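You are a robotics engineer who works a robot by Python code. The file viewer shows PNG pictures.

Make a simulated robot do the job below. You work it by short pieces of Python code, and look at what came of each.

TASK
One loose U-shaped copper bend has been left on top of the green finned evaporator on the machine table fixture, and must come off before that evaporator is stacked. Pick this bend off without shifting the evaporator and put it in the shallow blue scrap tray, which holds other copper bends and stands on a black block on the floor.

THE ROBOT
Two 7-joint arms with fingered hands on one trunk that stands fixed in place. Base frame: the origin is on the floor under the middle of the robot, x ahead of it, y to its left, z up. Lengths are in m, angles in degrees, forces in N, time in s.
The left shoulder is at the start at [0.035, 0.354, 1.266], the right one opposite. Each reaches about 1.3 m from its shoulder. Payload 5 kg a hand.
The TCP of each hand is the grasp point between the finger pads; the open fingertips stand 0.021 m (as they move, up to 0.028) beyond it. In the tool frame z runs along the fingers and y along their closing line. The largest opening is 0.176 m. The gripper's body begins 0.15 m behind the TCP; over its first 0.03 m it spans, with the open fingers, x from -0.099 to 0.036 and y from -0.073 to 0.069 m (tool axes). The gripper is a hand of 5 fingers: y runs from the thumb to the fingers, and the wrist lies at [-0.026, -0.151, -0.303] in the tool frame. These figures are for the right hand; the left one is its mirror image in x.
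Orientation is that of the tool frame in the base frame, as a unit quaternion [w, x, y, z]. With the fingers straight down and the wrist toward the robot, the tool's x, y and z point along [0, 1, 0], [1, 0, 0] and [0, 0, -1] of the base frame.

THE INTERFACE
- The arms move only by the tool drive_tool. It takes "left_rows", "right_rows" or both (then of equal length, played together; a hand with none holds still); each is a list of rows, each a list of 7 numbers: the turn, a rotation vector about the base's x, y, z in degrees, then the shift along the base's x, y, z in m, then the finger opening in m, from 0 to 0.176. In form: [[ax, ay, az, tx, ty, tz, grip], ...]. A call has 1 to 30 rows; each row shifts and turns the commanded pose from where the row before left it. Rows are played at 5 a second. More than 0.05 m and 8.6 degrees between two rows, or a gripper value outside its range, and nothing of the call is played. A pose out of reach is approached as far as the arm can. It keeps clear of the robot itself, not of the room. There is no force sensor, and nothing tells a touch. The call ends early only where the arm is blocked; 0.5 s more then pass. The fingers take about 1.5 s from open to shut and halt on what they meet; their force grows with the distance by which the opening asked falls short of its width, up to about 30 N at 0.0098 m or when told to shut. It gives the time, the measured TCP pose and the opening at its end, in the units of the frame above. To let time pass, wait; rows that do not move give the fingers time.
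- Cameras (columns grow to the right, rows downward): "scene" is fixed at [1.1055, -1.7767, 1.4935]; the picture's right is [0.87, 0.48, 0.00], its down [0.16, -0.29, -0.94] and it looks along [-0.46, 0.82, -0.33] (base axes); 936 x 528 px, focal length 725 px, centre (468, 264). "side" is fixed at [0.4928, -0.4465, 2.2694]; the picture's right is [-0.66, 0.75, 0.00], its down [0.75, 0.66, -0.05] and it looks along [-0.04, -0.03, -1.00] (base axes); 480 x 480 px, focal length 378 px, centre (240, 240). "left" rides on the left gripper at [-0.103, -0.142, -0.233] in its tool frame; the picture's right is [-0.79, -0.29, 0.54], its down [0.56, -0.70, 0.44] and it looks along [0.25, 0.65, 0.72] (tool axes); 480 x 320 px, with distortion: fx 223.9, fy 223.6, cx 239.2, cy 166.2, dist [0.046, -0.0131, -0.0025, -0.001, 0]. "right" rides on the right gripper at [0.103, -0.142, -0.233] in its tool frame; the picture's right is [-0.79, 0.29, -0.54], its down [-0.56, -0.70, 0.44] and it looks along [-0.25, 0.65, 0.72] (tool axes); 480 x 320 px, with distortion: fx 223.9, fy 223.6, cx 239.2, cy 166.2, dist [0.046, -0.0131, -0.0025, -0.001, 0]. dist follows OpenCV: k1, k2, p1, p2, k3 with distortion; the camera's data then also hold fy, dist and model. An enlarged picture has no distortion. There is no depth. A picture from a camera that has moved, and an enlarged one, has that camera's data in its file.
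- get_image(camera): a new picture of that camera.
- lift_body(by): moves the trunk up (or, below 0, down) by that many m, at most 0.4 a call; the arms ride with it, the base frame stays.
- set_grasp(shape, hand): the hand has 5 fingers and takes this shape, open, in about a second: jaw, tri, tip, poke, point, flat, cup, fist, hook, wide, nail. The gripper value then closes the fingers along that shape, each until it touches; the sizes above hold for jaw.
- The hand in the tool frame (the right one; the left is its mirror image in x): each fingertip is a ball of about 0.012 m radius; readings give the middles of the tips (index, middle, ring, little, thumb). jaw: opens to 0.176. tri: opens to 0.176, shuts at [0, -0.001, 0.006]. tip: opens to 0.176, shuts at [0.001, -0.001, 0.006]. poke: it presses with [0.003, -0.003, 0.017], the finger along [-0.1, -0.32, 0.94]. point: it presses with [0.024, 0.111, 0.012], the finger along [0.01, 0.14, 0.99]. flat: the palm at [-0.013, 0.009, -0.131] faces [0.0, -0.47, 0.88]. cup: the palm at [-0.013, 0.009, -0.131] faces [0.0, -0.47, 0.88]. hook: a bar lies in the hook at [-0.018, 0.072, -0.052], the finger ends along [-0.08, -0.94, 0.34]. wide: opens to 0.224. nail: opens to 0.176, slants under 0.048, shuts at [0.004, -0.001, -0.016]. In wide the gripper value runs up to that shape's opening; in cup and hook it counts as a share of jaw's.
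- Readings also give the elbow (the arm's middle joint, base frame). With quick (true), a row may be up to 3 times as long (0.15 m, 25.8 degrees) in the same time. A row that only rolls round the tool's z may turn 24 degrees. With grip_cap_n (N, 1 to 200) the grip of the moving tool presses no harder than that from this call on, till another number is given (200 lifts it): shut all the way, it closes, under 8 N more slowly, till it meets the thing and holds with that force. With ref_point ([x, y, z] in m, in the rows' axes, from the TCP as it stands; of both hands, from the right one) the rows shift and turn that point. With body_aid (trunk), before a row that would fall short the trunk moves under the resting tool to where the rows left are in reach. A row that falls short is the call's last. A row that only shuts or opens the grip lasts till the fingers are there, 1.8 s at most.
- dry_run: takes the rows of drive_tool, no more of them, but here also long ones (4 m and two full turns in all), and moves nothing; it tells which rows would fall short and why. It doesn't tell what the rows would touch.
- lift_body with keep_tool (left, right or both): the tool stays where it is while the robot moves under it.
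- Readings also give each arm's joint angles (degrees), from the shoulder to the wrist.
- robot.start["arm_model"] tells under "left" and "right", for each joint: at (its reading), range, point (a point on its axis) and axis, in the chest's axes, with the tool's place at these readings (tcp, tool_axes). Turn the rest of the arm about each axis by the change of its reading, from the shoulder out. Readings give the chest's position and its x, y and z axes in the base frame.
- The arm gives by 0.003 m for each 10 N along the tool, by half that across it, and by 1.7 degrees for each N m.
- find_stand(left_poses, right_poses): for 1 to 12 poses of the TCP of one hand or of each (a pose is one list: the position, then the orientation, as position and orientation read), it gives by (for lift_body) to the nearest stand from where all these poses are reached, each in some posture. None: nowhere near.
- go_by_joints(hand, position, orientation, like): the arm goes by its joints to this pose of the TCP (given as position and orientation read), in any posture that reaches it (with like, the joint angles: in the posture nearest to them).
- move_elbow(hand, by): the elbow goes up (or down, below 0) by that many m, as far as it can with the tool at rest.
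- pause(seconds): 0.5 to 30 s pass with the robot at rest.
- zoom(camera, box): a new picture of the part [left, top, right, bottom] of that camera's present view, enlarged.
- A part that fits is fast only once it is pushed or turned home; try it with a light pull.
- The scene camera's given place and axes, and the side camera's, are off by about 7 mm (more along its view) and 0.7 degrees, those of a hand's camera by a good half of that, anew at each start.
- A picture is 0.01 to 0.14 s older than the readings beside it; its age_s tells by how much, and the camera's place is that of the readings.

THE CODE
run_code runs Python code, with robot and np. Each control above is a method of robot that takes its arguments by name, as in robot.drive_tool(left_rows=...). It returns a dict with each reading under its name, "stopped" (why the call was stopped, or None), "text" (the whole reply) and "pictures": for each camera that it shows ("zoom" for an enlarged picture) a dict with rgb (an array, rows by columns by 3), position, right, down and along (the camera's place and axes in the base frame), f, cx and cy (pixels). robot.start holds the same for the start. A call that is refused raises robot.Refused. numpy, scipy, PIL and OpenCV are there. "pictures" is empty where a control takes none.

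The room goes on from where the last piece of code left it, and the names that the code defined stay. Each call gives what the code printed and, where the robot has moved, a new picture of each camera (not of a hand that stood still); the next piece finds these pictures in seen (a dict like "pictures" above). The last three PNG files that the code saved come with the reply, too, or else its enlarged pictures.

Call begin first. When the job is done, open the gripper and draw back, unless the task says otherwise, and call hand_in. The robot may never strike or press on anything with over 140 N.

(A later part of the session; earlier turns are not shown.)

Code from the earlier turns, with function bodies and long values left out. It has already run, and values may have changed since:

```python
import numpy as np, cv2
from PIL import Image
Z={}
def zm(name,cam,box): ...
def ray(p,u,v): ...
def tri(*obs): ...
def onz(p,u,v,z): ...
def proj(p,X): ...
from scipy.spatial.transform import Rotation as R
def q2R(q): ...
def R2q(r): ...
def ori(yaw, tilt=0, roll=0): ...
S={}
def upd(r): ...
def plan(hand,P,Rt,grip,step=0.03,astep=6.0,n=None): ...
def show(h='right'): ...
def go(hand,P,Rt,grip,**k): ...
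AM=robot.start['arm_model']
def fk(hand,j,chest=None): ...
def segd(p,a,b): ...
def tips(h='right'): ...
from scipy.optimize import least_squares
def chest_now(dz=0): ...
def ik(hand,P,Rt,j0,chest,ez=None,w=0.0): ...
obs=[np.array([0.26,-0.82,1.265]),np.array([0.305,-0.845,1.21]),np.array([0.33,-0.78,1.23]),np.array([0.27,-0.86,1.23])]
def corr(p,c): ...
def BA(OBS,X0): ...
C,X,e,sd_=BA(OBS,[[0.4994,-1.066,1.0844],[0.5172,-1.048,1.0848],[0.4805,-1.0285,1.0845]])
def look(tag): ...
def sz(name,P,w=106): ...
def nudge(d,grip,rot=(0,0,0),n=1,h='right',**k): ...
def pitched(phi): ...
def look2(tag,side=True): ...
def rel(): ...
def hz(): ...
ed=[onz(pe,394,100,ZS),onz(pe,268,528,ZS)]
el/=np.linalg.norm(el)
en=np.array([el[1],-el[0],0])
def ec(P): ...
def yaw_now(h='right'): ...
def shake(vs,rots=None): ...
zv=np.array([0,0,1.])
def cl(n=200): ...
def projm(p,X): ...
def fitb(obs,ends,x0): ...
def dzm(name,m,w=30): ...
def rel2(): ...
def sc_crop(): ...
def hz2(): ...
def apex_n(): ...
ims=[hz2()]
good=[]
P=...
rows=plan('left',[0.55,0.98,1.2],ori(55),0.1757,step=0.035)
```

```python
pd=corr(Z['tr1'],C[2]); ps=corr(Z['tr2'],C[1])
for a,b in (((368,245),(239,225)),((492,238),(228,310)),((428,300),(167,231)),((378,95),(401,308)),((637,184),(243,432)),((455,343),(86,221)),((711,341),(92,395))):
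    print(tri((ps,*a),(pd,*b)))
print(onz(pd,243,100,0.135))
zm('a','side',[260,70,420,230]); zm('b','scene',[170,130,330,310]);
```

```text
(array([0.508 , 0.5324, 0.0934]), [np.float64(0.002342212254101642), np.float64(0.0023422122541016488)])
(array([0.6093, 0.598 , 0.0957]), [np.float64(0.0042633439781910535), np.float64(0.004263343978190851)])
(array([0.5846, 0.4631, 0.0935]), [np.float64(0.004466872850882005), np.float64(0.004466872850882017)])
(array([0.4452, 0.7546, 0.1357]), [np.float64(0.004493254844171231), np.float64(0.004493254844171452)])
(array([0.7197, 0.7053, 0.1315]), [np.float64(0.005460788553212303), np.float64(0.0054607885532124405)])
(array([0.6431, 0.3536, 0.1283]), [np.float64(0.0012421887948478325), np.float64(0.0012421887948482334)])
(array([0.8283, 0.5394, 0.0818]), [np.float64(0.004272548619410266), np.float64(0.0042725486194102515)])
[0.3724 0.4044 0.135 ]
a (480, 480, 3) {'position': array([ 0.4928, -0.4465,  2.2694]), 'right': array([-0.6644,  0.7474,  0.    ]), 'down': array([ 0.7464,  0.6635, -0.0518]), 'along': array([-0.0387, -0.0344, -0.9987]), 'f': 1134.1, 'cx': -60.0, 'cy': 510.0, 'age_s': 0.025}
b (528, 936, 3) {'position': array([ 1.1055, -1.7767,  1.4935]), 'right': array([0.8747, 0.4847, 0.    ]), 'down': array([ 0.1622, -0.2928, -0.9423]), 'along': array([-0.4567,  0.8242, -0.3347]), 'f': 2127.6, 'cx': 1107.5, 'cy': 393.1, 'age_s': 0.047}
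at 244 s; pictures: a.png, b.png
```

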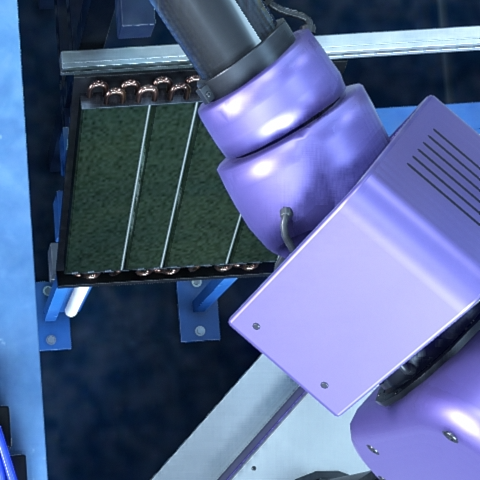

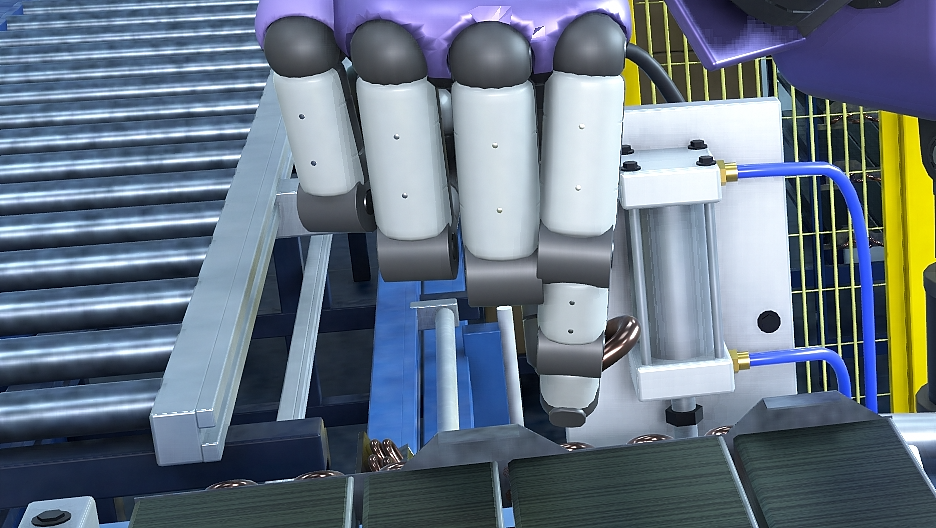

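```python
sc=corr(seen['scene'],C[1]); sd=corr(seen['side'],C[2])
def nz(p,uu,vv):
    o,d=ray(p,uu,vv); return np.array([(o-ed[0])@en,o[2]]),np.array([d@en,d[2]])
def inter(a,b):
    t=np.linalg.solve(np.c_[a[1],-b[1]],b[0]-a[0]); return a[0]+t[0]*a[1]
print('rack top bends',inter(nz(sc,222,286),nz(sd,305,100)))
print('blue beam outer',inter(nz(sc,220,215),nz(sd,450,115)))
print('blue beam inner',inter(nz(sc,249,240),nz(sd,450,140)),inter(nz(sc,264,260),nz(sd,450,140)))
print('rod',inter(nz(sc,241,260),nz(sd,450,124)))
for z in (0.2,0.4,0.6): print('rack bottom',z,ec(onz(sd,281,164,z)),ec(onz(sd,350,160,z)))
print('shoulder',ec([0.05,-0.354,0.85]))
zm('a','side',[380,80,480,180]);
```

```text
rack top bends [-0.0883  0.8233]
blue beam outer [-0.0194  0.3305]
blue beam inner [-0.1679  0.3904] [-0.2151  0.5605]
rod [-0.1279  0.5204]
rack bottom 0.2 [-0.5283 -0.1813  0.2   ] [-0.9116 -0.1867  0.2   ]
rack bottom 0.4 [-0.5041 -0.2304  0.4   ] [-0.8505 -0.2353  0.4   ]
rack bottom 0.6 [-0.4799 -0.2795  0.6   ] [-0.7894 -0.2839  0.6   ]
shoulder [-0.6627 -0.451   0.85  ]
a (480, 480, 3) {'position': array([ 0.4928, -0.4465,  2.2694]), 'right': array([-0.6644,  0.7474,  0.    ]), 'down': array([ 0.7464,  0.6635, -0.0518]), 'along': array([-0.0387, -0.0344, -0.9987]), 'f': 1814.5, 'cx': -672.0, 'cy': 768.0, 'age_s': 0.025}
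at 244 s; pictures: a.png
```

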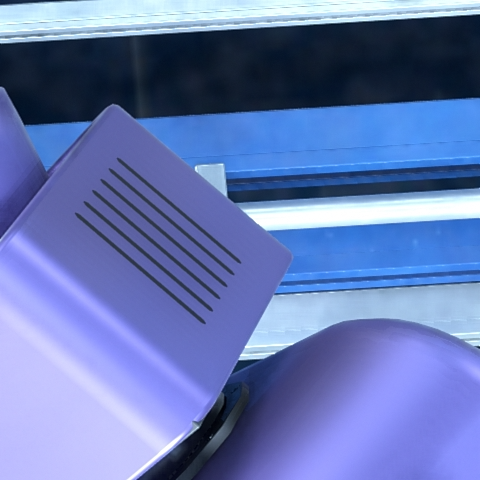

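```python
def clear():
    pts,tcp,T,_=fk('right',S['right_joint angles'],chest_now()); cam=tcp+T@np.array([0.103,-0.142,-0.233])
    ob=obs+[np.array([0.35,-0.52,1.0]),np.array([0.42,-0.45,1.0]),np.array([0.39,-0.39,0.9]),np.array([0.39,-0.39,0.7]),np.array([0.39,-0.39,0.5]),np.array([0.55,-0.55,0.95])]
    return round(min(min(segd(o,pts[1],pts[3]),segd(o,pts[3],pts[5]),segd(o,pts[5],tcp)) for o in ob),3),round(segd(cam,pts[3],pts[5]),3)
ims=[hz2()]
for P,y in (([0.57,-1.06,1.27],-38),([0.68,-0.88,1.27],-25),([0.76,-0.62,1.27],-8),([0.78,-0.35,1.24],12)):
    r=go('right',P,ori(y),0.0,step=0.022,astep=3); c=clear(); print('clear',c)
    if c[0]<0.14 or S['right_width']<0.02 or S['stopped']: break
ims.append(hz2())
Image.fromarray(np.hstack(ims)).resize((540*len(ims),480),Image.LANCZOS).save('seq.png')
```

```text
stopped None t 246.2 right [0.5713, -1.0605, 1.2698] q [-0.001, 0.898, 0.439, 0.002] w 0.0307 
 j [25.4, 110.9, -11.1, 76.4, 94.0, -70.4, 21.2] elb [0.0019, -0.824, 1.4405] chest [0.0328, -0.0002, 1.2697] [0.9975, -0.0001, -0.0704] 
 tips [0.0011, 0.0256, 0.0073] [0.0, -0.0307, 0.0047]
clear (np.float64(0.248), np.float64(0.147))
stopped None t 248.9 right [0.6796, -0.879, 1.2687] q [-0.001, 0.843, 0.538, -0.004] w 0.0273 
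 j [5.8, 115.3, 6.4, 86.9, 98.8, -65.8, 27.2] elb [0.0627, -0.8037, 1.487] chest [0.0329, -0.0006, 1.2702] [0.9975, -0.0001, -0.0704] 
 tips [0.0009, 0.0253, 0.0074] [0.0006, -0.0299, 0.0068]
clear (np.float64(0.251), np.float64(0.147))
stopped None t 252.8 right [0.7598, -0.62, 1.2709] q [-0.001, 0.756, 0.654, 0.003] w 0.0291 
 j [-9.8, 126.8, 21.2, 97.8, 106.6, -56.2, 33.3] elb [0.1373, -0.7439, 1.5641] chest [0.0322, 0.0007, 1.2705] [0.9975, -0.0001, -0.0701] 
 tips [0.0006, 0.0258, 0.0075] [0.0003, -0.0304, 0.0051]
clear (np.float64(0.308), np.float64(0.147))
stopped None t 255.8 right [0.7798, -0.35, 1.2377] q [0.002, 0.629, 0.777, -0.003] w 0.0281 
 j [-25.6, 137.2, 40.5, 104.4, 107.2, -49.8, 36.8] elb [0.241, -0.6769, 1.5918] chest [0.0313, 0.0, 1.2706] [0.9975, -0.0001, -0.0705] 
 tips [0.001, 0.0251, 0.0065] [-0.0001, -0.0299, 0.006]
clear (np.float64(0.335), np.float64(0.147))
at 256 s; pictures: scene, right, side, seq.png
```

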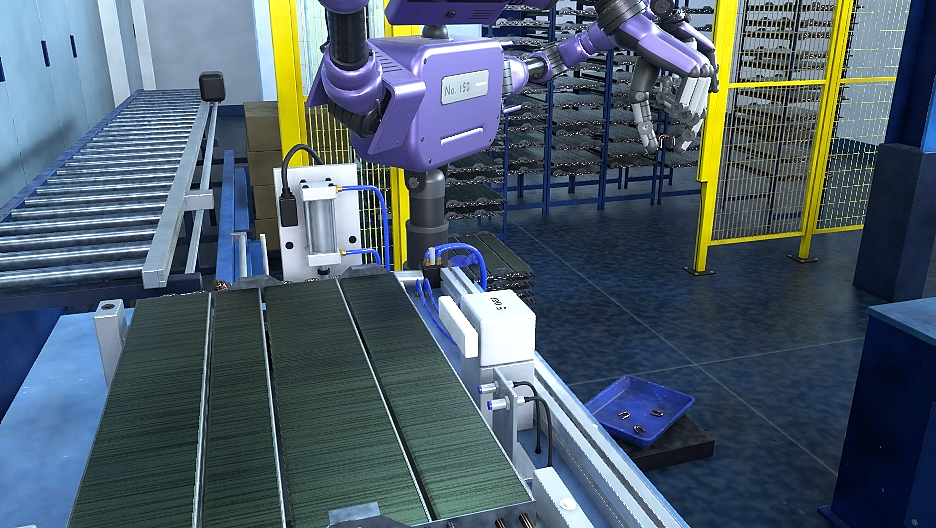

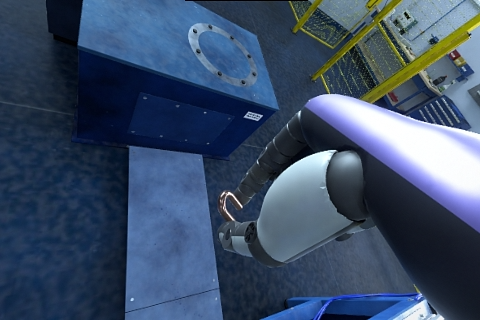

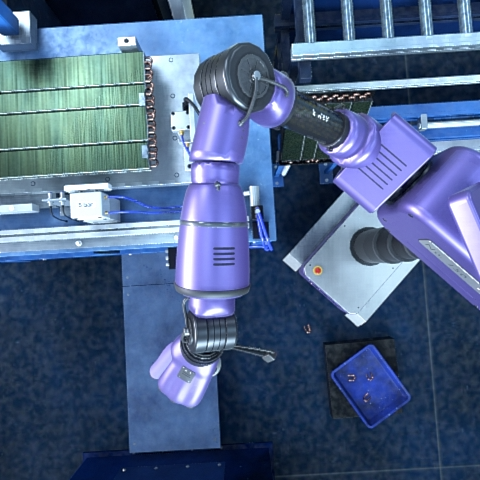

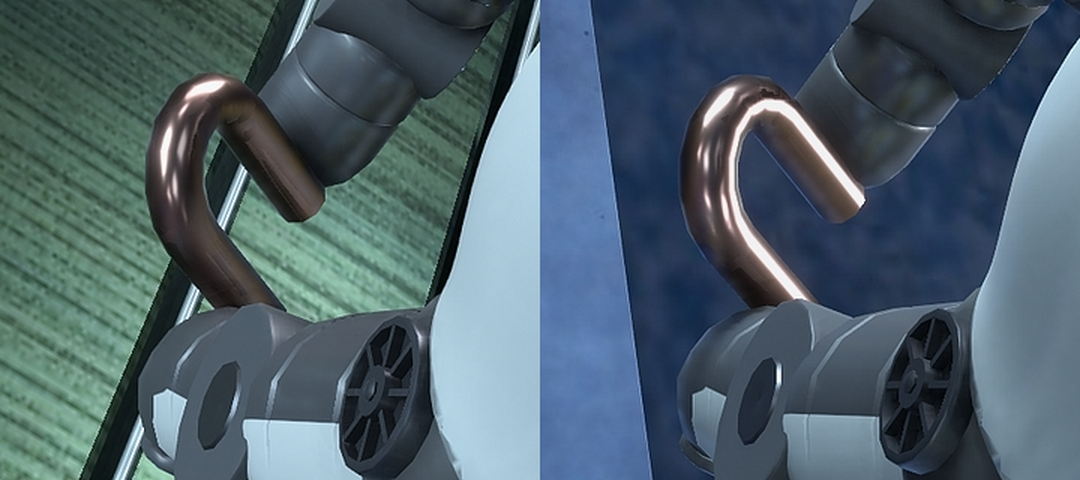

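```python
Rt=ori(72,15)
jf,e=ik('right',np.array([0.5,0.47,0.11]),Rt,np.array([40,-10,-30,40,0,-30,30.]),chest_now(-0.41)); print('final',jf,e,fk('right',jf,chest_now(-0.41))[0][[1,3,5]])
for j0 in ([40,-10,60,40,0,-30,30.],[40,-10,-90,40,0,-30,30.],[40,-10,90,40,60,-30,30.],[40,-10,90,40,-60,30,30.]):
    jj,e=ik('right',np.array([0.5,0.47,0.11]),Rt,np.array(j0),chest_now(-0.41)); print(jj.round(),round(e,4),fk('right',jj,chest_now(-0.41))[0][3])
print(AM['right']['range'])
rows=plan('right',[0.7,-0.05,1.1],ori(40),0.0,n=4)
rows+=[[*map(float,(Rt*ori(40).inv()).as_rotvec(degrees=True)/4),-0.05,0.115,-0.11,0.0]]*4
print(robot.dry_run(right_rows=rows)['text'])
```

```text
final [ 21.485  -22.7631 -54.0167  56.96    21.6969 -35.9702 -25.9609] 4.122972208563258e-12 [[ 0.0519 -0.354   0.8594]
 [ 0.2068 -0.1334  0.4377]
 [ 0.4557  0.2489  0.3633]]
[ 30. -18. -69.  57.  26. -32. -10.] 0.0 [ 0.2672 -0.1643  0.4493]
[ 43. -16. -90.  57.  28. -26.  16.] 0.0 [ 0.3471 -0.1809  0.4941]
[ 28. -23. 147.   2. -34. -61. 172.] 0.2991 [ 0.2126 -0.1774  0.4195]
[  29.  -19.  -68.   57. -155.   32.  169.] 0.0 [ 0.2618 -0.1622  0.4475]
[[-66.0, 170.0], [-23.0, 147.0], [-147.0, 147.0], [2.0, 144.0], [-164.0, 164.0], [-115.0, 115.0], [-172.0, 172.0]]
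right hand would fall short: row 5, 6, 7, 8 (row 5: joint 1, 2 at its end (1 is at the shoulder); short by 0.147 m and 8.0 degrees; another posture of the arm reaches the last pose; with body_aid the robot looks for a place from which the rows are in reach)
right fingertips at the last pose, as now bent (base frame): [[0.507, 0.435, 0.661], [0.506, 0.376, 0.758], [0.531, 0.36, 0.769], [0.55, 0.351, 0.777], [0.492, 0.384, 0.648]]
at 256 s; pictures: scene, side
```

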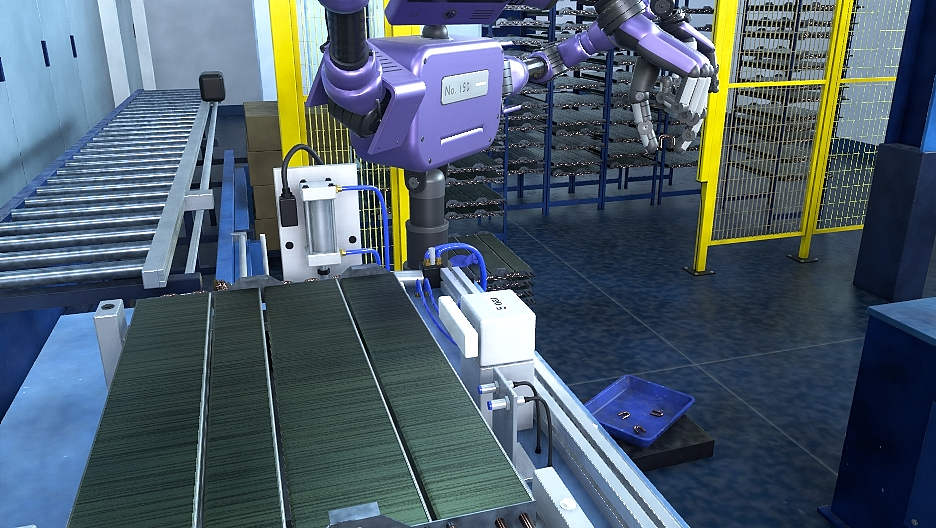

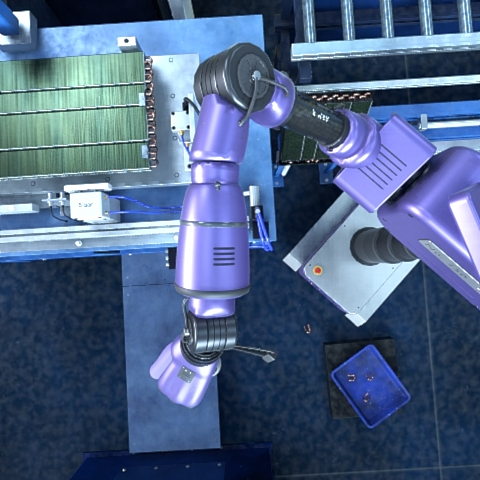

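```python
OB=obs+[np.array([0.35,-0.52,1.0]),np.array([0.42,-0.45,1.0]),np.array([0.39,-0.39,0.9]),np.array([0.55,-0.55,0.95]),np.array([0.69,-0.92,1.1])]
def sim(j0,j1,ch):
    out=[];cl_=[];cm=[]
    for s in np.linspace(0,1,21):
        pts,tcp,T,_=fk('right',j0+(j1-j0)*s,ch); out.append(tcp); cl_.append(min(min(segd(o,pts[1],pts[3]),segd(o,pts[3],pts[5]),segd(o,pts[5],tcp)) for o in OB))
        cm.append(segd(tcp+T@np.array([0.103,-0.142,-0.233]),pts[3],pts[5]))
    out=np.array(out); return round(min(cl_),3),round(max(segd(p,out[0],out[-1]) for p in out),3),round(out[:,2].min()-min(out[0,2],out[-1,2]),3),round(min(cm),3)
j0=np.array(S['right_joint angles']); ch=chest_now(0.2)
for P,y in (([0.78,-0.2,1.35],25),([0.75,-0.05,1.25],40),([0.7,0.05,1.1],45)):
    for ez in (1.35,1.47,1.55):
        jj,e=ik('right',np.array(P),ori(y),np.array([90,55,-85,100,70,-80,35.]),ch,ez)
        print(P,ez,jj.round(),round(e,4),fk('right',jj,ch)[0][3],sim(j0,jj,ch))
```

```text
[0.78, -0.2, 1.35] 1.35 [  75.   31.  -40.  107.   59. -101.   30.] 0.0 [ 0.4775 -0.5887  1.35  ] (np.float64(0.06), np.float64(0.395), np.float64(-0.103), np.float64(0.147))
[0.78, -0.2, 1.35] 1.47 [ 92.  41. -65. 107.  72. -84.  37.] 0.0 [ 0.4488 -0.659   1.47  ] (np.float64(0.111), np.float64(0.378), np.float64(-0.073), np.float64(0.147))
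[0.78, -0.2, 1.35] 1.55 [106.  44. -83. 107.  79. -73.  40.] 0.0 [ 0.4264 -0.6762  1.55  ] (np.float64(0.147), np.float64(0.372), np.float64(-0.059), np.float64(0.147))
[0.75, -0.05, 1.25] 1.35 [ 77.  27. -58. 107.  61. -85.  29.] 0.0 [ 0.4957 -0.5522  1.35  ] (np.float64(0.052), np.float64(0.39), np.float64(-0.08), np.float64(0.147))
[0.75, -0.05, 1.25] 1.47 [ 93.  33. -79. 107.  71. -70.  36.] 0.0 [ 0.4918 -0.5929  1.47  ] (np.float64(0.087), np.float64(0.37), np.float64(-0.043), np.float64(0.147))
[0.75, -0.05, 1.25] 1.55 [105.  33. -94. 107.  77. -59.  39.] 0.0 [ 0.482  -0.5971  1.55  ] (np.float64(0.114), np.float64(0.362), np.float64(-0.02), np.float64(0.147))
[0.7, 0.05, 1.1] 1.35 [ 79.  24. -80. 107.  55. -68.  39.] 0.0 [ 0.5078 -0.5224  1.35  ] (np.float64(0.054), np.float64(0.415), np.float64(-0.036), np.float64(0.147))
[0.7, 0.05, 1.1] 1.47 [ 95.  24. -99. 107.  61. -54.  49.] 0.0 [ 0.5228 -0.5237  1.47  ] (np.float64(0.067), np.float64(0.39), np.float64(0.0), np.float64(0.147))
[0.7, 0.05, 1.1] 1.55 [ 105.   21. -111.  107.   64.  -45.   56.] 0.0 [ 0.5226 -0.5041  1.55  ] (np.float64(0.084), np.float64(0.377), np.float64(0.0), np.float64(0.147))
at 256 s; pictures: none, as the robot has not moved
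```

```python
ch=chest_now(0.25)
def ikj(P,Rt,j0,ch,fix):
    lim=np.array(AM['right']['range'])
    def f(j):
        pts,tcp,T,_=fk('right',j,ch)
        return [*(tcp-P),*(0.3*R.from_matrix(Rt.as_matrix()@T.T).as_rotvec())]+[0.0005*(j[k]-v) for k,v in fix.items()]
    s=least_squares(f,np.clip(j0,lim[:,0]+1,lim[:,1]-1),bounds=(lim[:,0],lim[:,1])); return s.x,np.linalg.norm(s.fun[:6])
for P1,P2 in (([0.66,-0.55,1.42],[0.72,-0.45,1.42]),([0.66,-0.55,1.42],[0.76,-0.35,1.40]),([0.66,-0.55,1.42],[0.66,-0.55,1.42])):
    ja,e1=ikj(np.array(P1),ori(12),np.array([10,100,10,110,90,-70,30.]),ch,{1:100})
    jb,e2=ikj(np.array(P2),ori(12),np.array([100,70,-80,110,80,-70,30.]),ch,{0:100})
    print(ja.round(),round(e1,4),fk('right',ja,ch)[0][3],sim(j0,ja,ch)); print('   ',jb.round(),round(e2,4),fk('right',jb,ch)[0][3],sim(ja,jb,ch))
```

```text
[-33. 100.  57. 117.  91. -70.  25.] 0.0 [ 0.1377 -0.8402  1.6015] (np.float64(0.355), np.float64(0.002), np.float64(0.0), np.float64(0.147))
    [100.  68. -72. 114.  81. -80.  34.] 0.0 [ 0.2673 -0.8045  1.5534] (np.float64(0.226), np.float64(0.081), np.float64(-0.049), np.float64(0.147))
[-33. 100.  57. 117.  91. -70.  25.] 0.0 [ 0.1377 -0.8402  1.6015] (np.float64(0.355), np.float64(0.002), np.float64(0.0), np.float64(0.147))
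    [100.  57. -75. 112.  75. -80.  43.] 0.0 [ 0.349  -0.7548  1.5599] (np.float64(0.177), np.float64(0.09), np.float64(-0.063), np.float64(0.147))
[-33. 100.  57. 117.  91. -70.  25.] 0.0 [ 0.1377 -0.8402  1.6015] (np.float64(0.355), np.float64(0.002), np.float64(0.0), np.float64(0.147))
    [100.  81. -71. 117.  87. -78.  25.] 0.0 [ 0.1624 -0.8416  1.5432] (np.float64(0.286), np.float64(0.082), np.float64(-0.021), np.float64(0.147))
at 256 s; pictures: none, as the robot has not moved
```

```python
ims=[hz2()]
upd(robot.lift_body(by=0.25)); show()
r=go('right',[0.66,-0.55,1.42],ori(12),0.0,step=0.02)
j0=np.array(S['right_joint angles']); ch=chest_now()
jb,e2=ikj(np.array([0.72,-0.45,1.42]),ori(12),np.array([100,70,-80,110,80,-70,30.]),ch,{0:100})
s_=sim(j0,jb,ch); print(jb,e2,s_)
if s_[0]>0.18 and s_[1]<0.19 and S['right_width']>0.02:
    try:
        upd(robot.go_by_joints(hand='right',position=[0.72,-0.45,1.42],orientation=R2q(ori(12)),like=list(map(float,jb)))); show()
    except robot.Refused as ex: print(ex)
ims.append(hz2())
Image.fromarray(np.hstack(ims)).resize((540*len(ims),480),Image.LANCZOS).save('seq.png')
```

```text
stopped None t 259.4 right [0.7814, -0.3502, 1.488] q [-0.002, 0.629, 0.778, 0.002] w 0.0293 
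 j [-29.0, 138.2, 39.4, 102.8, 108.8, -48.3, 35.4] elb [0.2322, -0.6672, 1.8423] chest [0.0238, 0.0004, 1.5206] [0.9999, 0.0, -0.017] 
 tips [-0.0002, 0.0256, 0.007] [0.0018, -0.0303, 0.0045]
stopped None t 263.1 right [0.6588, -0.5515, 1.4208] q [0.004, 0.628, 0.778, 0.0] w 0.0295 
 j [-14.2, 106.3, 30.2, 115.7, 95.9, -61.3, 23.9] elb [0.0929, -0.8264, 1.6646] chest [0.0224, -0.0015, 1.5209] [0.9999, 0.0, -0.0166] 
 tips [-0.0002, 0.0256, 0.007] [0.0013, -0.0306, 0.0054]
[100.      68.0182 -75.7179 113.5501  81.4838 -78.6703  34.5806] 3.9810607380677736e-10 (np.float64(0.246), np.float64(0.081), np.float64(-0.051), np.float64(0.147))
it found no way there; nothing moved
at 263 s; pictures: scene, right, left, side, seq.png
```

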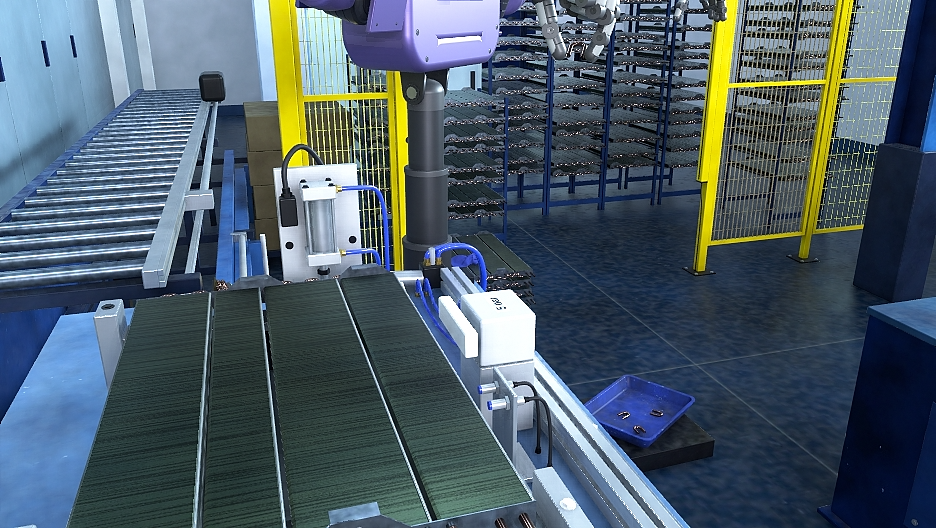

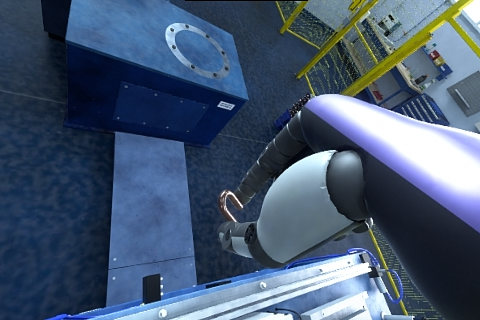

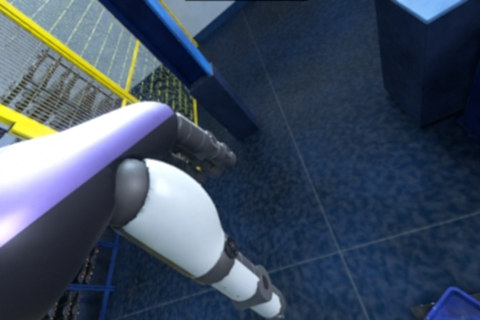

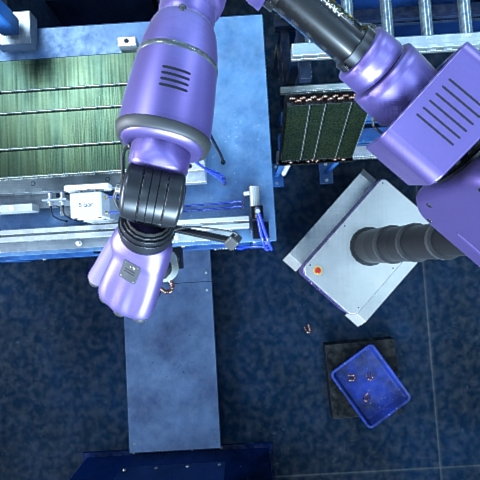

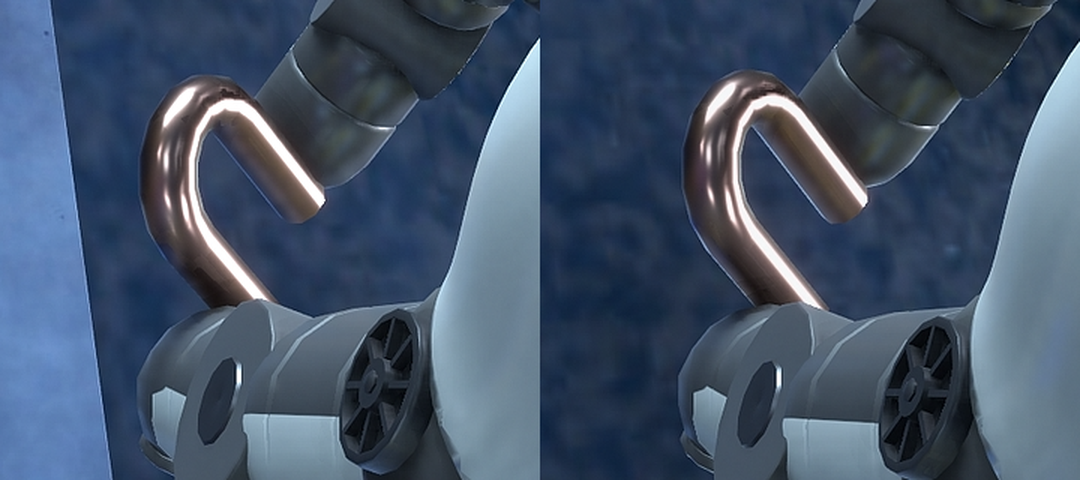

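```python
for P,f0 in (([0.66,-0.55,1.42],95),([0.67,-0.53,1.39],95),([0.66,-0.55,1.42],70)):
    jb,e2=ikj(np.array(P),ori(12),np.array([100,70,-80,110,80,-70,30.]),ch,{0:f0})
    s_=sim(j0,jb,ch); print(jb.round(),round(e2,4),s_)
    if s_[0]>0.2 and s_[2]>-0.04:
        try:
            upd(robot.go_by_joints(hand='right',position=P,orientation=R2q(ori(12)),like=list(map(float,jb)))); show(); break
        except robot.Refused as ex: print(ex)
Image.fromarray(hz2()).resize((540,480),Image.LANCZOS).save('seq.png')
```

```text
[ 95.  80. -69. 116.  87. -79.  25.] 0.0 (np.float64(0.289), np.float64(0.093), np.float64(-0.025), np.float64(0.147))
it found no way there; nothing moved
[ 95.  79. -73. 118.  84. -76.  27.] 0.0 (np.float64(0.283), np.float64(0.09), np.float64(-0.018), np.float64(0.147))
it found no way there; nothing moved
[ 70.  77. -40. 116.  83. -85.  24.] 0.0 (np.float64(0.244), np.float64(0.089), np.float64(-0.02), np.float64(0.147))
it found no way there; nothing moved
at 263 s; pictures: scene, side, seq.png
```

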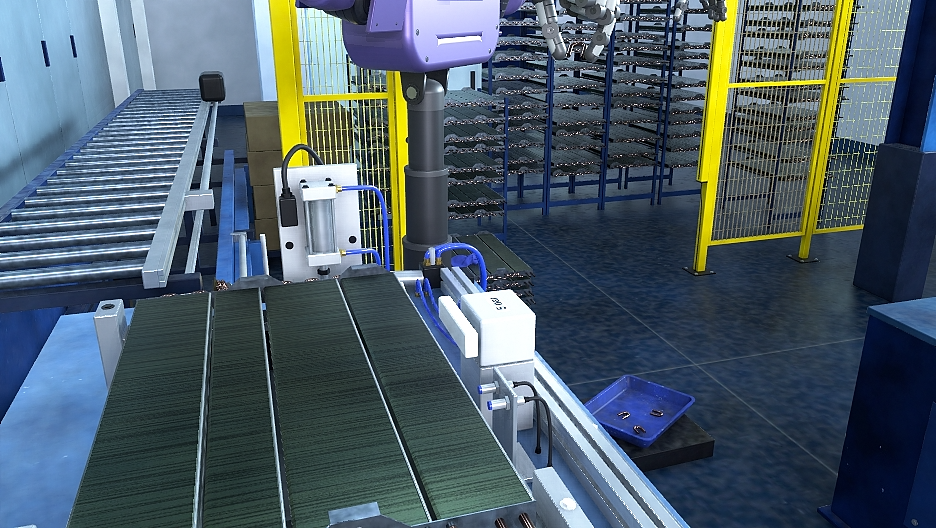

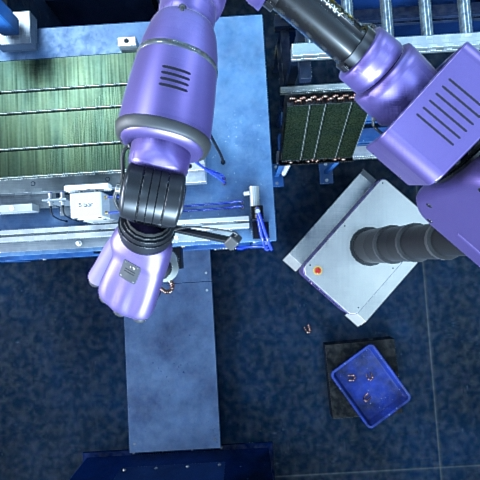

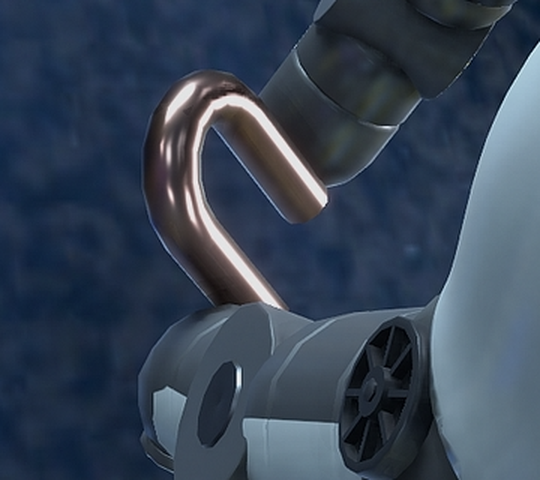

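```python
r=go('right',[0.57,-0.58,1.42],ori(8),0.0,step=0.02); print(clear())
for k in range(2):
    r=upd(robot.move_elbow(hand='right',by=-0.1)); show(); print(clear())
Image.fromarray(hz2()).resize((540,480),Image.LANCZOS).save('seq.png')
```

```text
stopped None t 265.4 right [0.5701, -0.5809, 1.4194] q [-0.002, 0.657, 0.754, -0.001] w 0.0314 
 j [-2.2, 88.9, 31.5, 124.6, 88.6, -81.2, 27.3] elb [0.0527, -0.8538, 1.5276] chest [0.0226, -0.0012, 1.521] [0.9999, 0.0, -0.0167] 
 tips [0.0008, 0.0269, 0.0071] [0.0012, -0.0308, 0.005]
(np.float64(0.318), np.float64(0.147))
stopped None t 266.9 right [0.5702, -0.5807, 1.4199] q [-0.001, 0.657, 0.754, -0.001] w 0.0303 
 j [-11.6, 88.9, 40.8, 124.7, 88.6, -81.0, 27.3] elb [0.0529, -0.8533, 1.5343] chest [0.022, -0.0003, 1.522] [0.9999, 0.0, -0.0165] 
 tips [0.0011, 0.0264, 0.0072] [0.0011, -0.0306, 0.005]
(np.float64(0.32), np.float64(0.147))
stopped None t 269.1 right [0.5699, -0.5811, 1.42] q [-0.002, 0.657, 0.754, -0.001] w 0.0307 
 j [-25.7, 89.2, 54.8, 124.5, 88.9, -80.7, 27.3] elb [0.0531, -0.8538, 1.535] chest [0.0217, -0.0006, 1.521] [0.9999, 0.0, -0.0164] 
 tips [0.0011, 0.0264, 0.0072] [0.0011, -0.0306, 0.005]
(np.float64(0.322), np.float64(0.147))
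at 269 s; pictures: scene, right, side, seq.png
```

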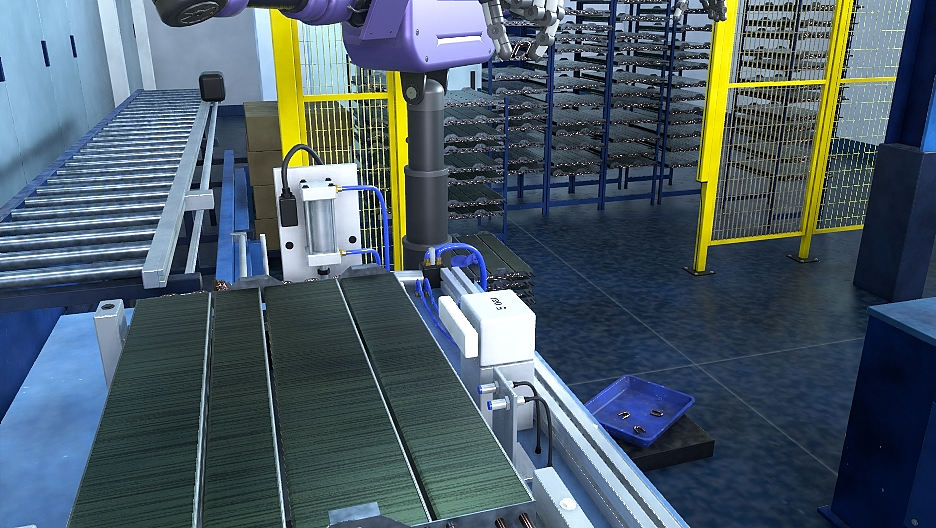

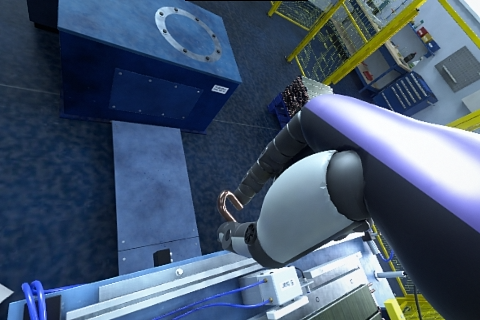

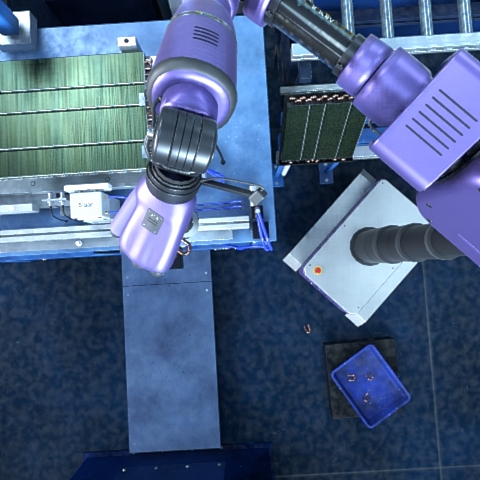

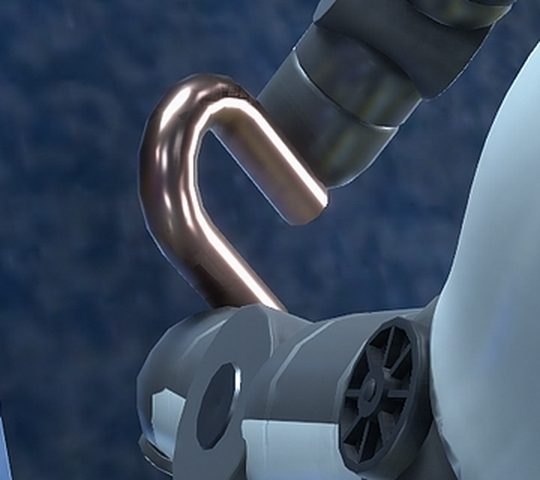

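```python
ch=chest_now(); j0=np.array(S['right_joint angles'])
for P,f0 in (([0.59,-0.56,1.42],80),([0.58,-0.57,1.42],45),([0.58,-0.57,1.42],15)):
    jb,e2=ikj(np.array(P),ori(8),np.array([f0,86,29-f0,124,88,-80,27.]),ch,{0:f0})
    s_=sim(j0,jb,ch); print(jb.round(),round(e2,4),s_)
    if s_[0]>0.2 and s_[2]>-0.04:
        try:
            upd(robot.go_by_joints(hand='right',position=P,orientation=R2q(ori(8)),like=list(map(float,jb)))); show(); break
        except robot.Refused as ex: print(ex)
```

```text
[ 80.  87. -51. 125.  87. -81.  30.] 0.0 (np.float64(0.309), np.float64(0.004), np.float64(-0.004), np.float64(0.147))
stopped None t 277.8 right [0.5906, -0.5606, 1.4204] q [-0.001, 0.656, 0.755, 0.001] w 0.0295 
 j [-38.8, 93.7, 67.9, 122.7, 90.2, -79.4, 29.5] elb [0.073, -0.8517, 1.5428] chest [0.0221, -0.0016, 1.4991] [0.9998, 0.0, -0.0178] 
 tips [0.0011, 0.0264, 0.0072] [0.0011, -0.0306, 0.005]
at 278 s; pictures: scene, right, side
```

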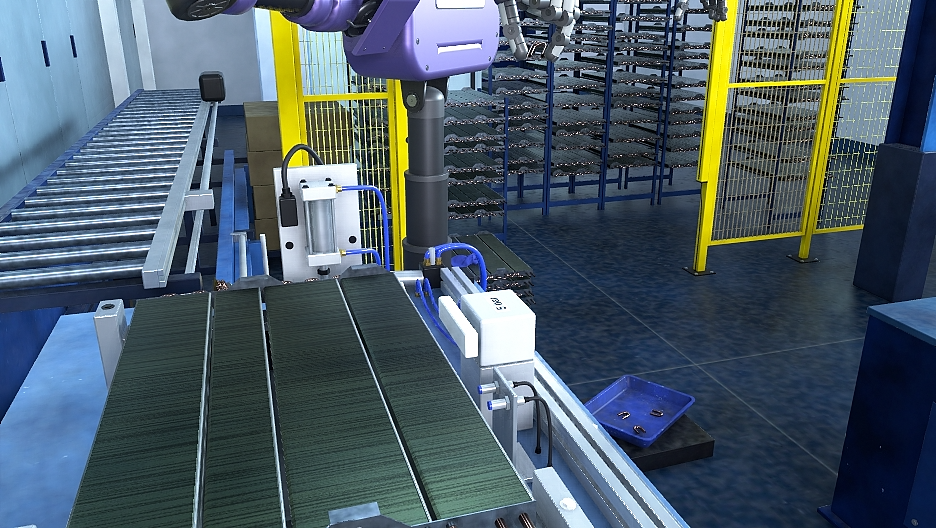

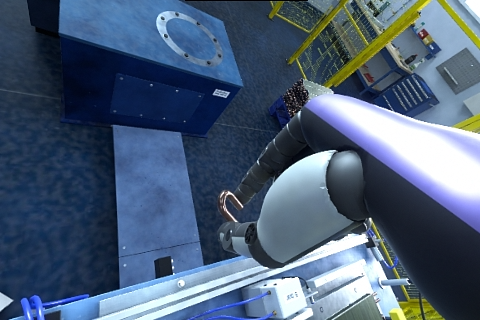

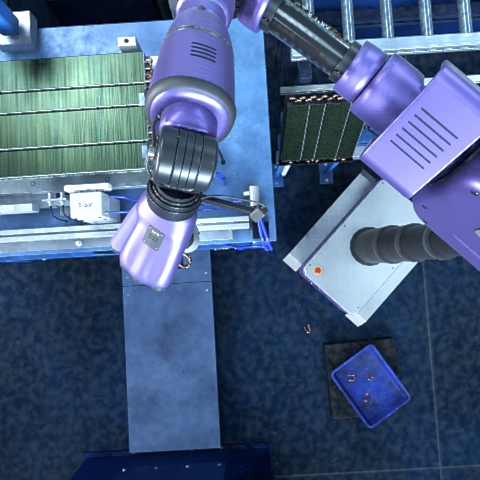

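```python
upd(robot.lift_body(by=0.1)); show()
r=go('right',[0.53,-0.56,1.47],ori(8),0.0,step=0.02); print(clear())
r=upd(robot.move_elbow(hand='right',by=-0.12)); show(); print(clear())
Image.fromarray(hz2()).resize((540,480),Image.LANCZOS).save('seq.png')
```

```text
stopped None t 279.7 right [0.592, -0.558, 1.52] q [-0.001, 0.656, 0.755, 0.001] w 0.0288 
 j [-0.6, 97.2, 26.4, 122.9, 92.4, -73.9, 29.5] elb [0.0536, -0.8465, 1.6801] chest [0.0233, -0.0003, 1.6023] [0.9999, 0.0001, -0.0147] 
 tips [0.0011, 0.0264, 0.0072] [0.0011, -0.0306, 0.005]
stopped None t 280.9 right [0.5275, -0.5625, 1.4697] q [0.004, 0.658, 0.753, 0.005] w 0.0274 
 j [2.5, 77.5, 31.6, 132.7, 83.1, -90.6, 29.6] elb [0.0561, -0.8464, 1.5164] chest [0.0222, -0.0, 1.6021] [0.9999, 0.0001, -0.0142] 
 tips [0.0011, 0.0246, 0.0072] [0.0011, -0.0306, 0.005]
(np.float64(0.306), np.float64(0.147))
stopped None t 283.0 right [0.5273, -0.5612, 1.4694] q [0.0, 0.658, 0.753, -0.001] w 0.0277 
 j [24.4, 64.2, 19.1, 132.2, 77.6, -107.4, 26.9] elb [0.1362, -0.8091, 1.4233] chest [0.0228, 0.0003, 1.5994] [0.9999, 0.0, -0.0143] 
 tips [0.001, 0.0258, 0.0063] [0.0011, -0.0306, 0.005]
(np.float64(0.186), np.float64(0.147))
at 283 s; pictures: scene, right, left, side, seq.png
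```

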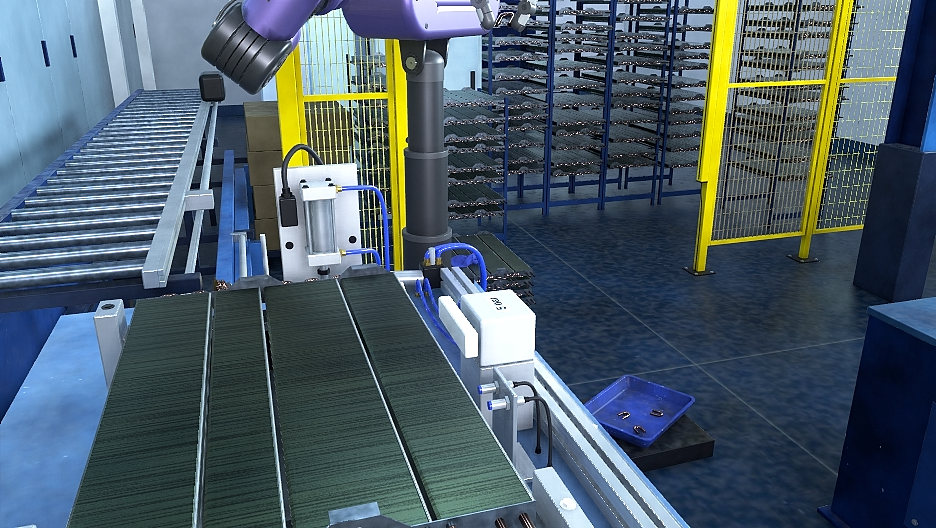

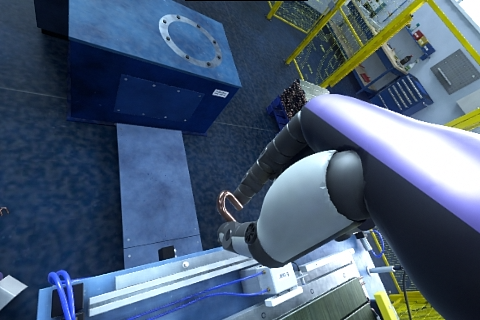

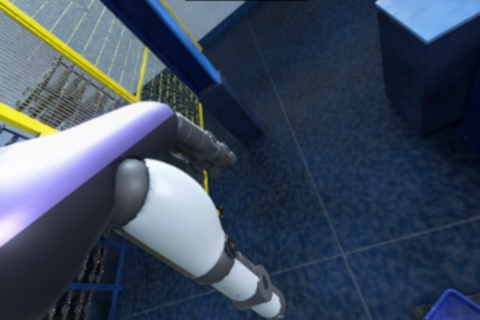

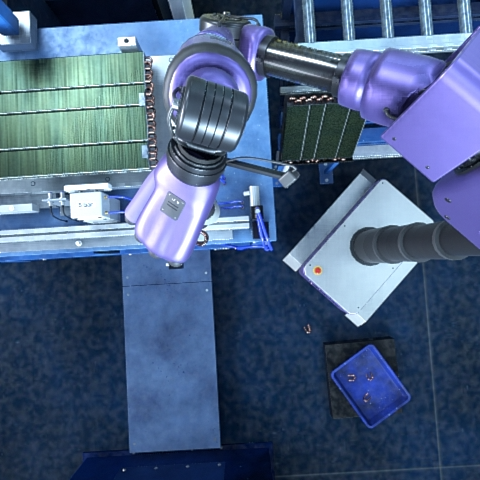

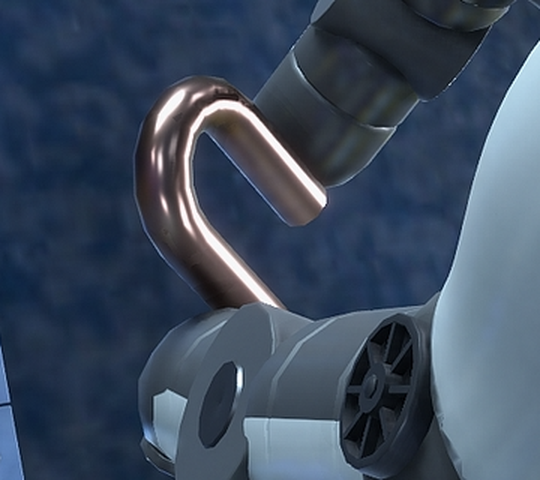

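```python
for P,y in (([0.58,-0.50,1.49],12),([0.63,-0.42,1.50],17),([0.68,-0.32,1.50],23),([0.72,-0.18,1.48],31),([0.72,0.0,1.40],42)):
    r=go('right',P,ori(y),0.0,step=0.02,astep=3); c=clear(); print('clear',c)
    if c[0]<0.155 or S['right_width']<0.02 or S['stopped']: break
Image.fromarray(hz2()).resize((540,480),Image.LANCZOS).save('seq.png')
```

```text
stopped None t 285.3 right [0.5827, -0.4999, 1.4888] q [0.001, 0.627, 0.779, -0.002] w 0.0281 
 j [46.3, 67.2, -8.0, 128.1, 78.8, -100.6, 30.5] elb [0.1885, -0.8125, 1.4899] chest [0.0227, 0.0002, 1.5992] [0.9999, 0.0001, -0.0143] 
 tips [0.001, 0.0258, 0.0063] [0.0008, -0.0301, 0.0058]
clear (np.float64(0.225), np.float64(0.147))
stopped None t 287.4 right [0.6288, -0.4207, 1.5012] q [-0.003, 0.597, 0.802, -0.001] w 0.0306 
 j [62.3, 59.5, -25.5, 124.5, 76.2, -100.9, 33.1] elb [0.2734, -0.7769, 1.51] chest [0.0212, -0.0, 1.6002] [0.9999, 0.0001, -0.0143] 
 tips [0.0011, 0.0271, 0.007] [-0.0004, -0.0299, 0.0048]
clear (np.float64(0.243), np.float64(0.147))
stopped None t 289.2 right [0.6794, -0.32, 1.5022] q [0.003, 0.549, 0.836, 0.0] w 0.0274 
 j [68.6, 46.6, -33.6, 119.6, 70.2, -102.1, 31.9] elb [0.3614, -0.7076, 1.498] chest [0.0211, -0.0003, 1.6002] [0.9999, 0.0, -0.0143] 
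 tips [0.001, 0.0256, 0.0069] [-0.0004, -0.0299, 0.0048]
clear (np.float64(0.279), np.float64(0.147))
stopped None t 291.4 right [0.7212, -0.1814, 1.4771] q [-0.001, 0.494, 0.87, 0.0] w 0.0275 
 j [71.7, 32.7, -41.9, 112.4, 63.9, -99.8, 30.6] elb [0.4407, -0.6038, 1.4881] chest [0.0209, -0.0001, 1.6002] [0.9999, 0.0, -0.0142] 
 tips [0.001, 0.0256, 0.0069] [0.0001, -0.0304, 0.006]
clear (np.float64(0.337), np.float64(0.147))
stopped None t 294.1 right [0.7179, 0.002, 1.4016] q [-0.001, 0.406, 0.914, 0.001] w 0.028 
 j [69.9, 18.5, -51.6, 106.2, 56.8, -92.4, 28.2] elb [0.4777, -0.4859, 1.4565] chest [0.0227, 0.0005, 1.6018] [0.9999, 0.0, -0.0143] 
 tips [0.001, 0.0256, 0.0069] [0.0005, -0.0307, 0.0045]
clear (np.float64(0.408), np.float64(0.147))
at 294 s; pictures: scene, right, side, seq.png
```

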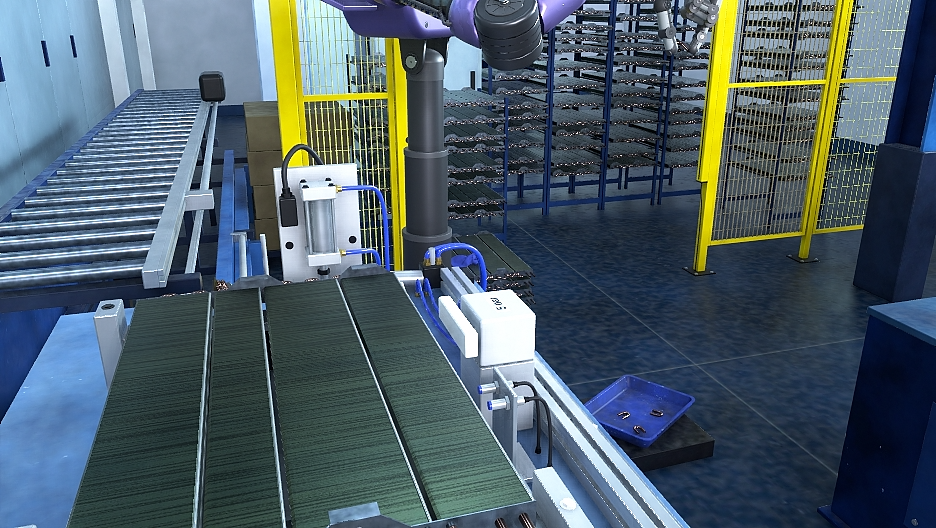

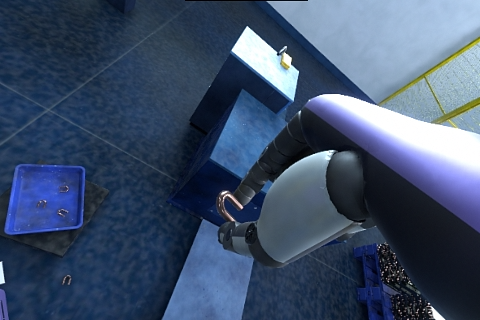

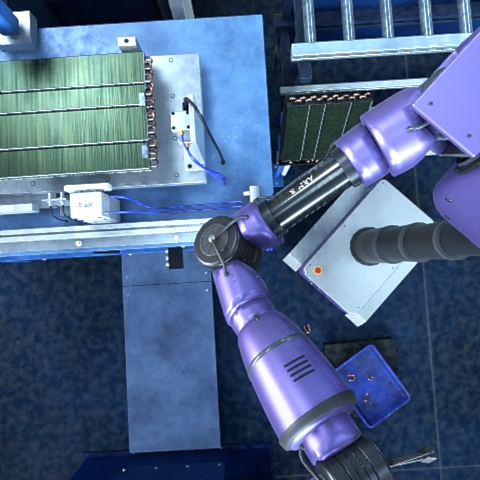

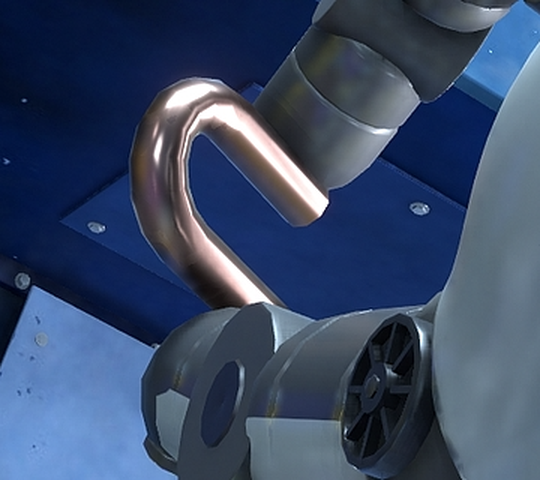

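```python
for P,Rr in (([0.66,0.18,1.25],ori(55,5)),([0.58,0.33,1.10],ori(66,10)),([0.52,0.44,0.98],ori(72,15))):
    rows=plan('right',P,Rr,0.0,step=0.022,astep=3); t=robot.dry_run(right_rows=rows)['text']; print(t.split('\n')[0])
    if 'every row' not in t: break
    r=go('right',P,Rr,0.0,step=0.022,astep=3); c=clear(); print('clear',c)
    if c[0]<0.155 or S['right_width']<0.02 or S['stopped']: break
Image.fromarray(hz2()).resize((540,480),Image.LANCZOS).save('seq.png')
```

```text
every row is in reach
stopped None t 296.8 right [0.6606, 0.1797, 1.2483] q [0.014, 0.303, 0.952, 0.043] w 0.0275 
 j [59.1, 8.2, -62.7, 102.8, 43.8, -76.9, 23.6] elb [0.4571, -0.393, 1.3622] chest [0.0237, 0.0005, 1.6007] [0.9999, 0.0, -0.0145] 
 tips [0.001, 0.0249, 0.0064] [-0.0005, -0.0299, 0.0058]
clear (np.float64(0.362), np.float64(0.147))
every row is in reach
stopped None t 299.7 right [0.5805, 0.3299, 1.1023] q [0.016, 0.206, 0.975, 0.084] w 0.0282 
 j [49.6, -1.6, -72.9, 91.6, 35.1, -59.5, 16.7] elb [0.406, -0.3061, 1.2845] chest [0.0238, 0.0007, 1.5998] [0.9999, 0.0, -0.0145] 
 tips [0.0005, 0.0257, 0.0066] [0.0003, -0.0302, 0.0055]
clear (np.float64(0.315), np.float64(0.147))
every row is in reach
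stopped None t 302.5 right [0.5188, 0.4407, 0.9786] q [0.021, 0.158, 0.978, 0.132] w 0.0309 
 j [48.6, -9.3, -88.3, 75.1, 30.4, -37.1, 21.9] elb [0.3862, -0.236, 1.2825] chest [0.0233, -0.0009, 1.6021] [0.9999, 0.0, -0.0144] 
 tips [0.0012, 0.0268, 0.0062] [0.0003, -0.0302, 0.0055]
clear (np.float64(0.347), np.float64(0.147))
at 303 s; pictures: scene, right, side, seq.png
```

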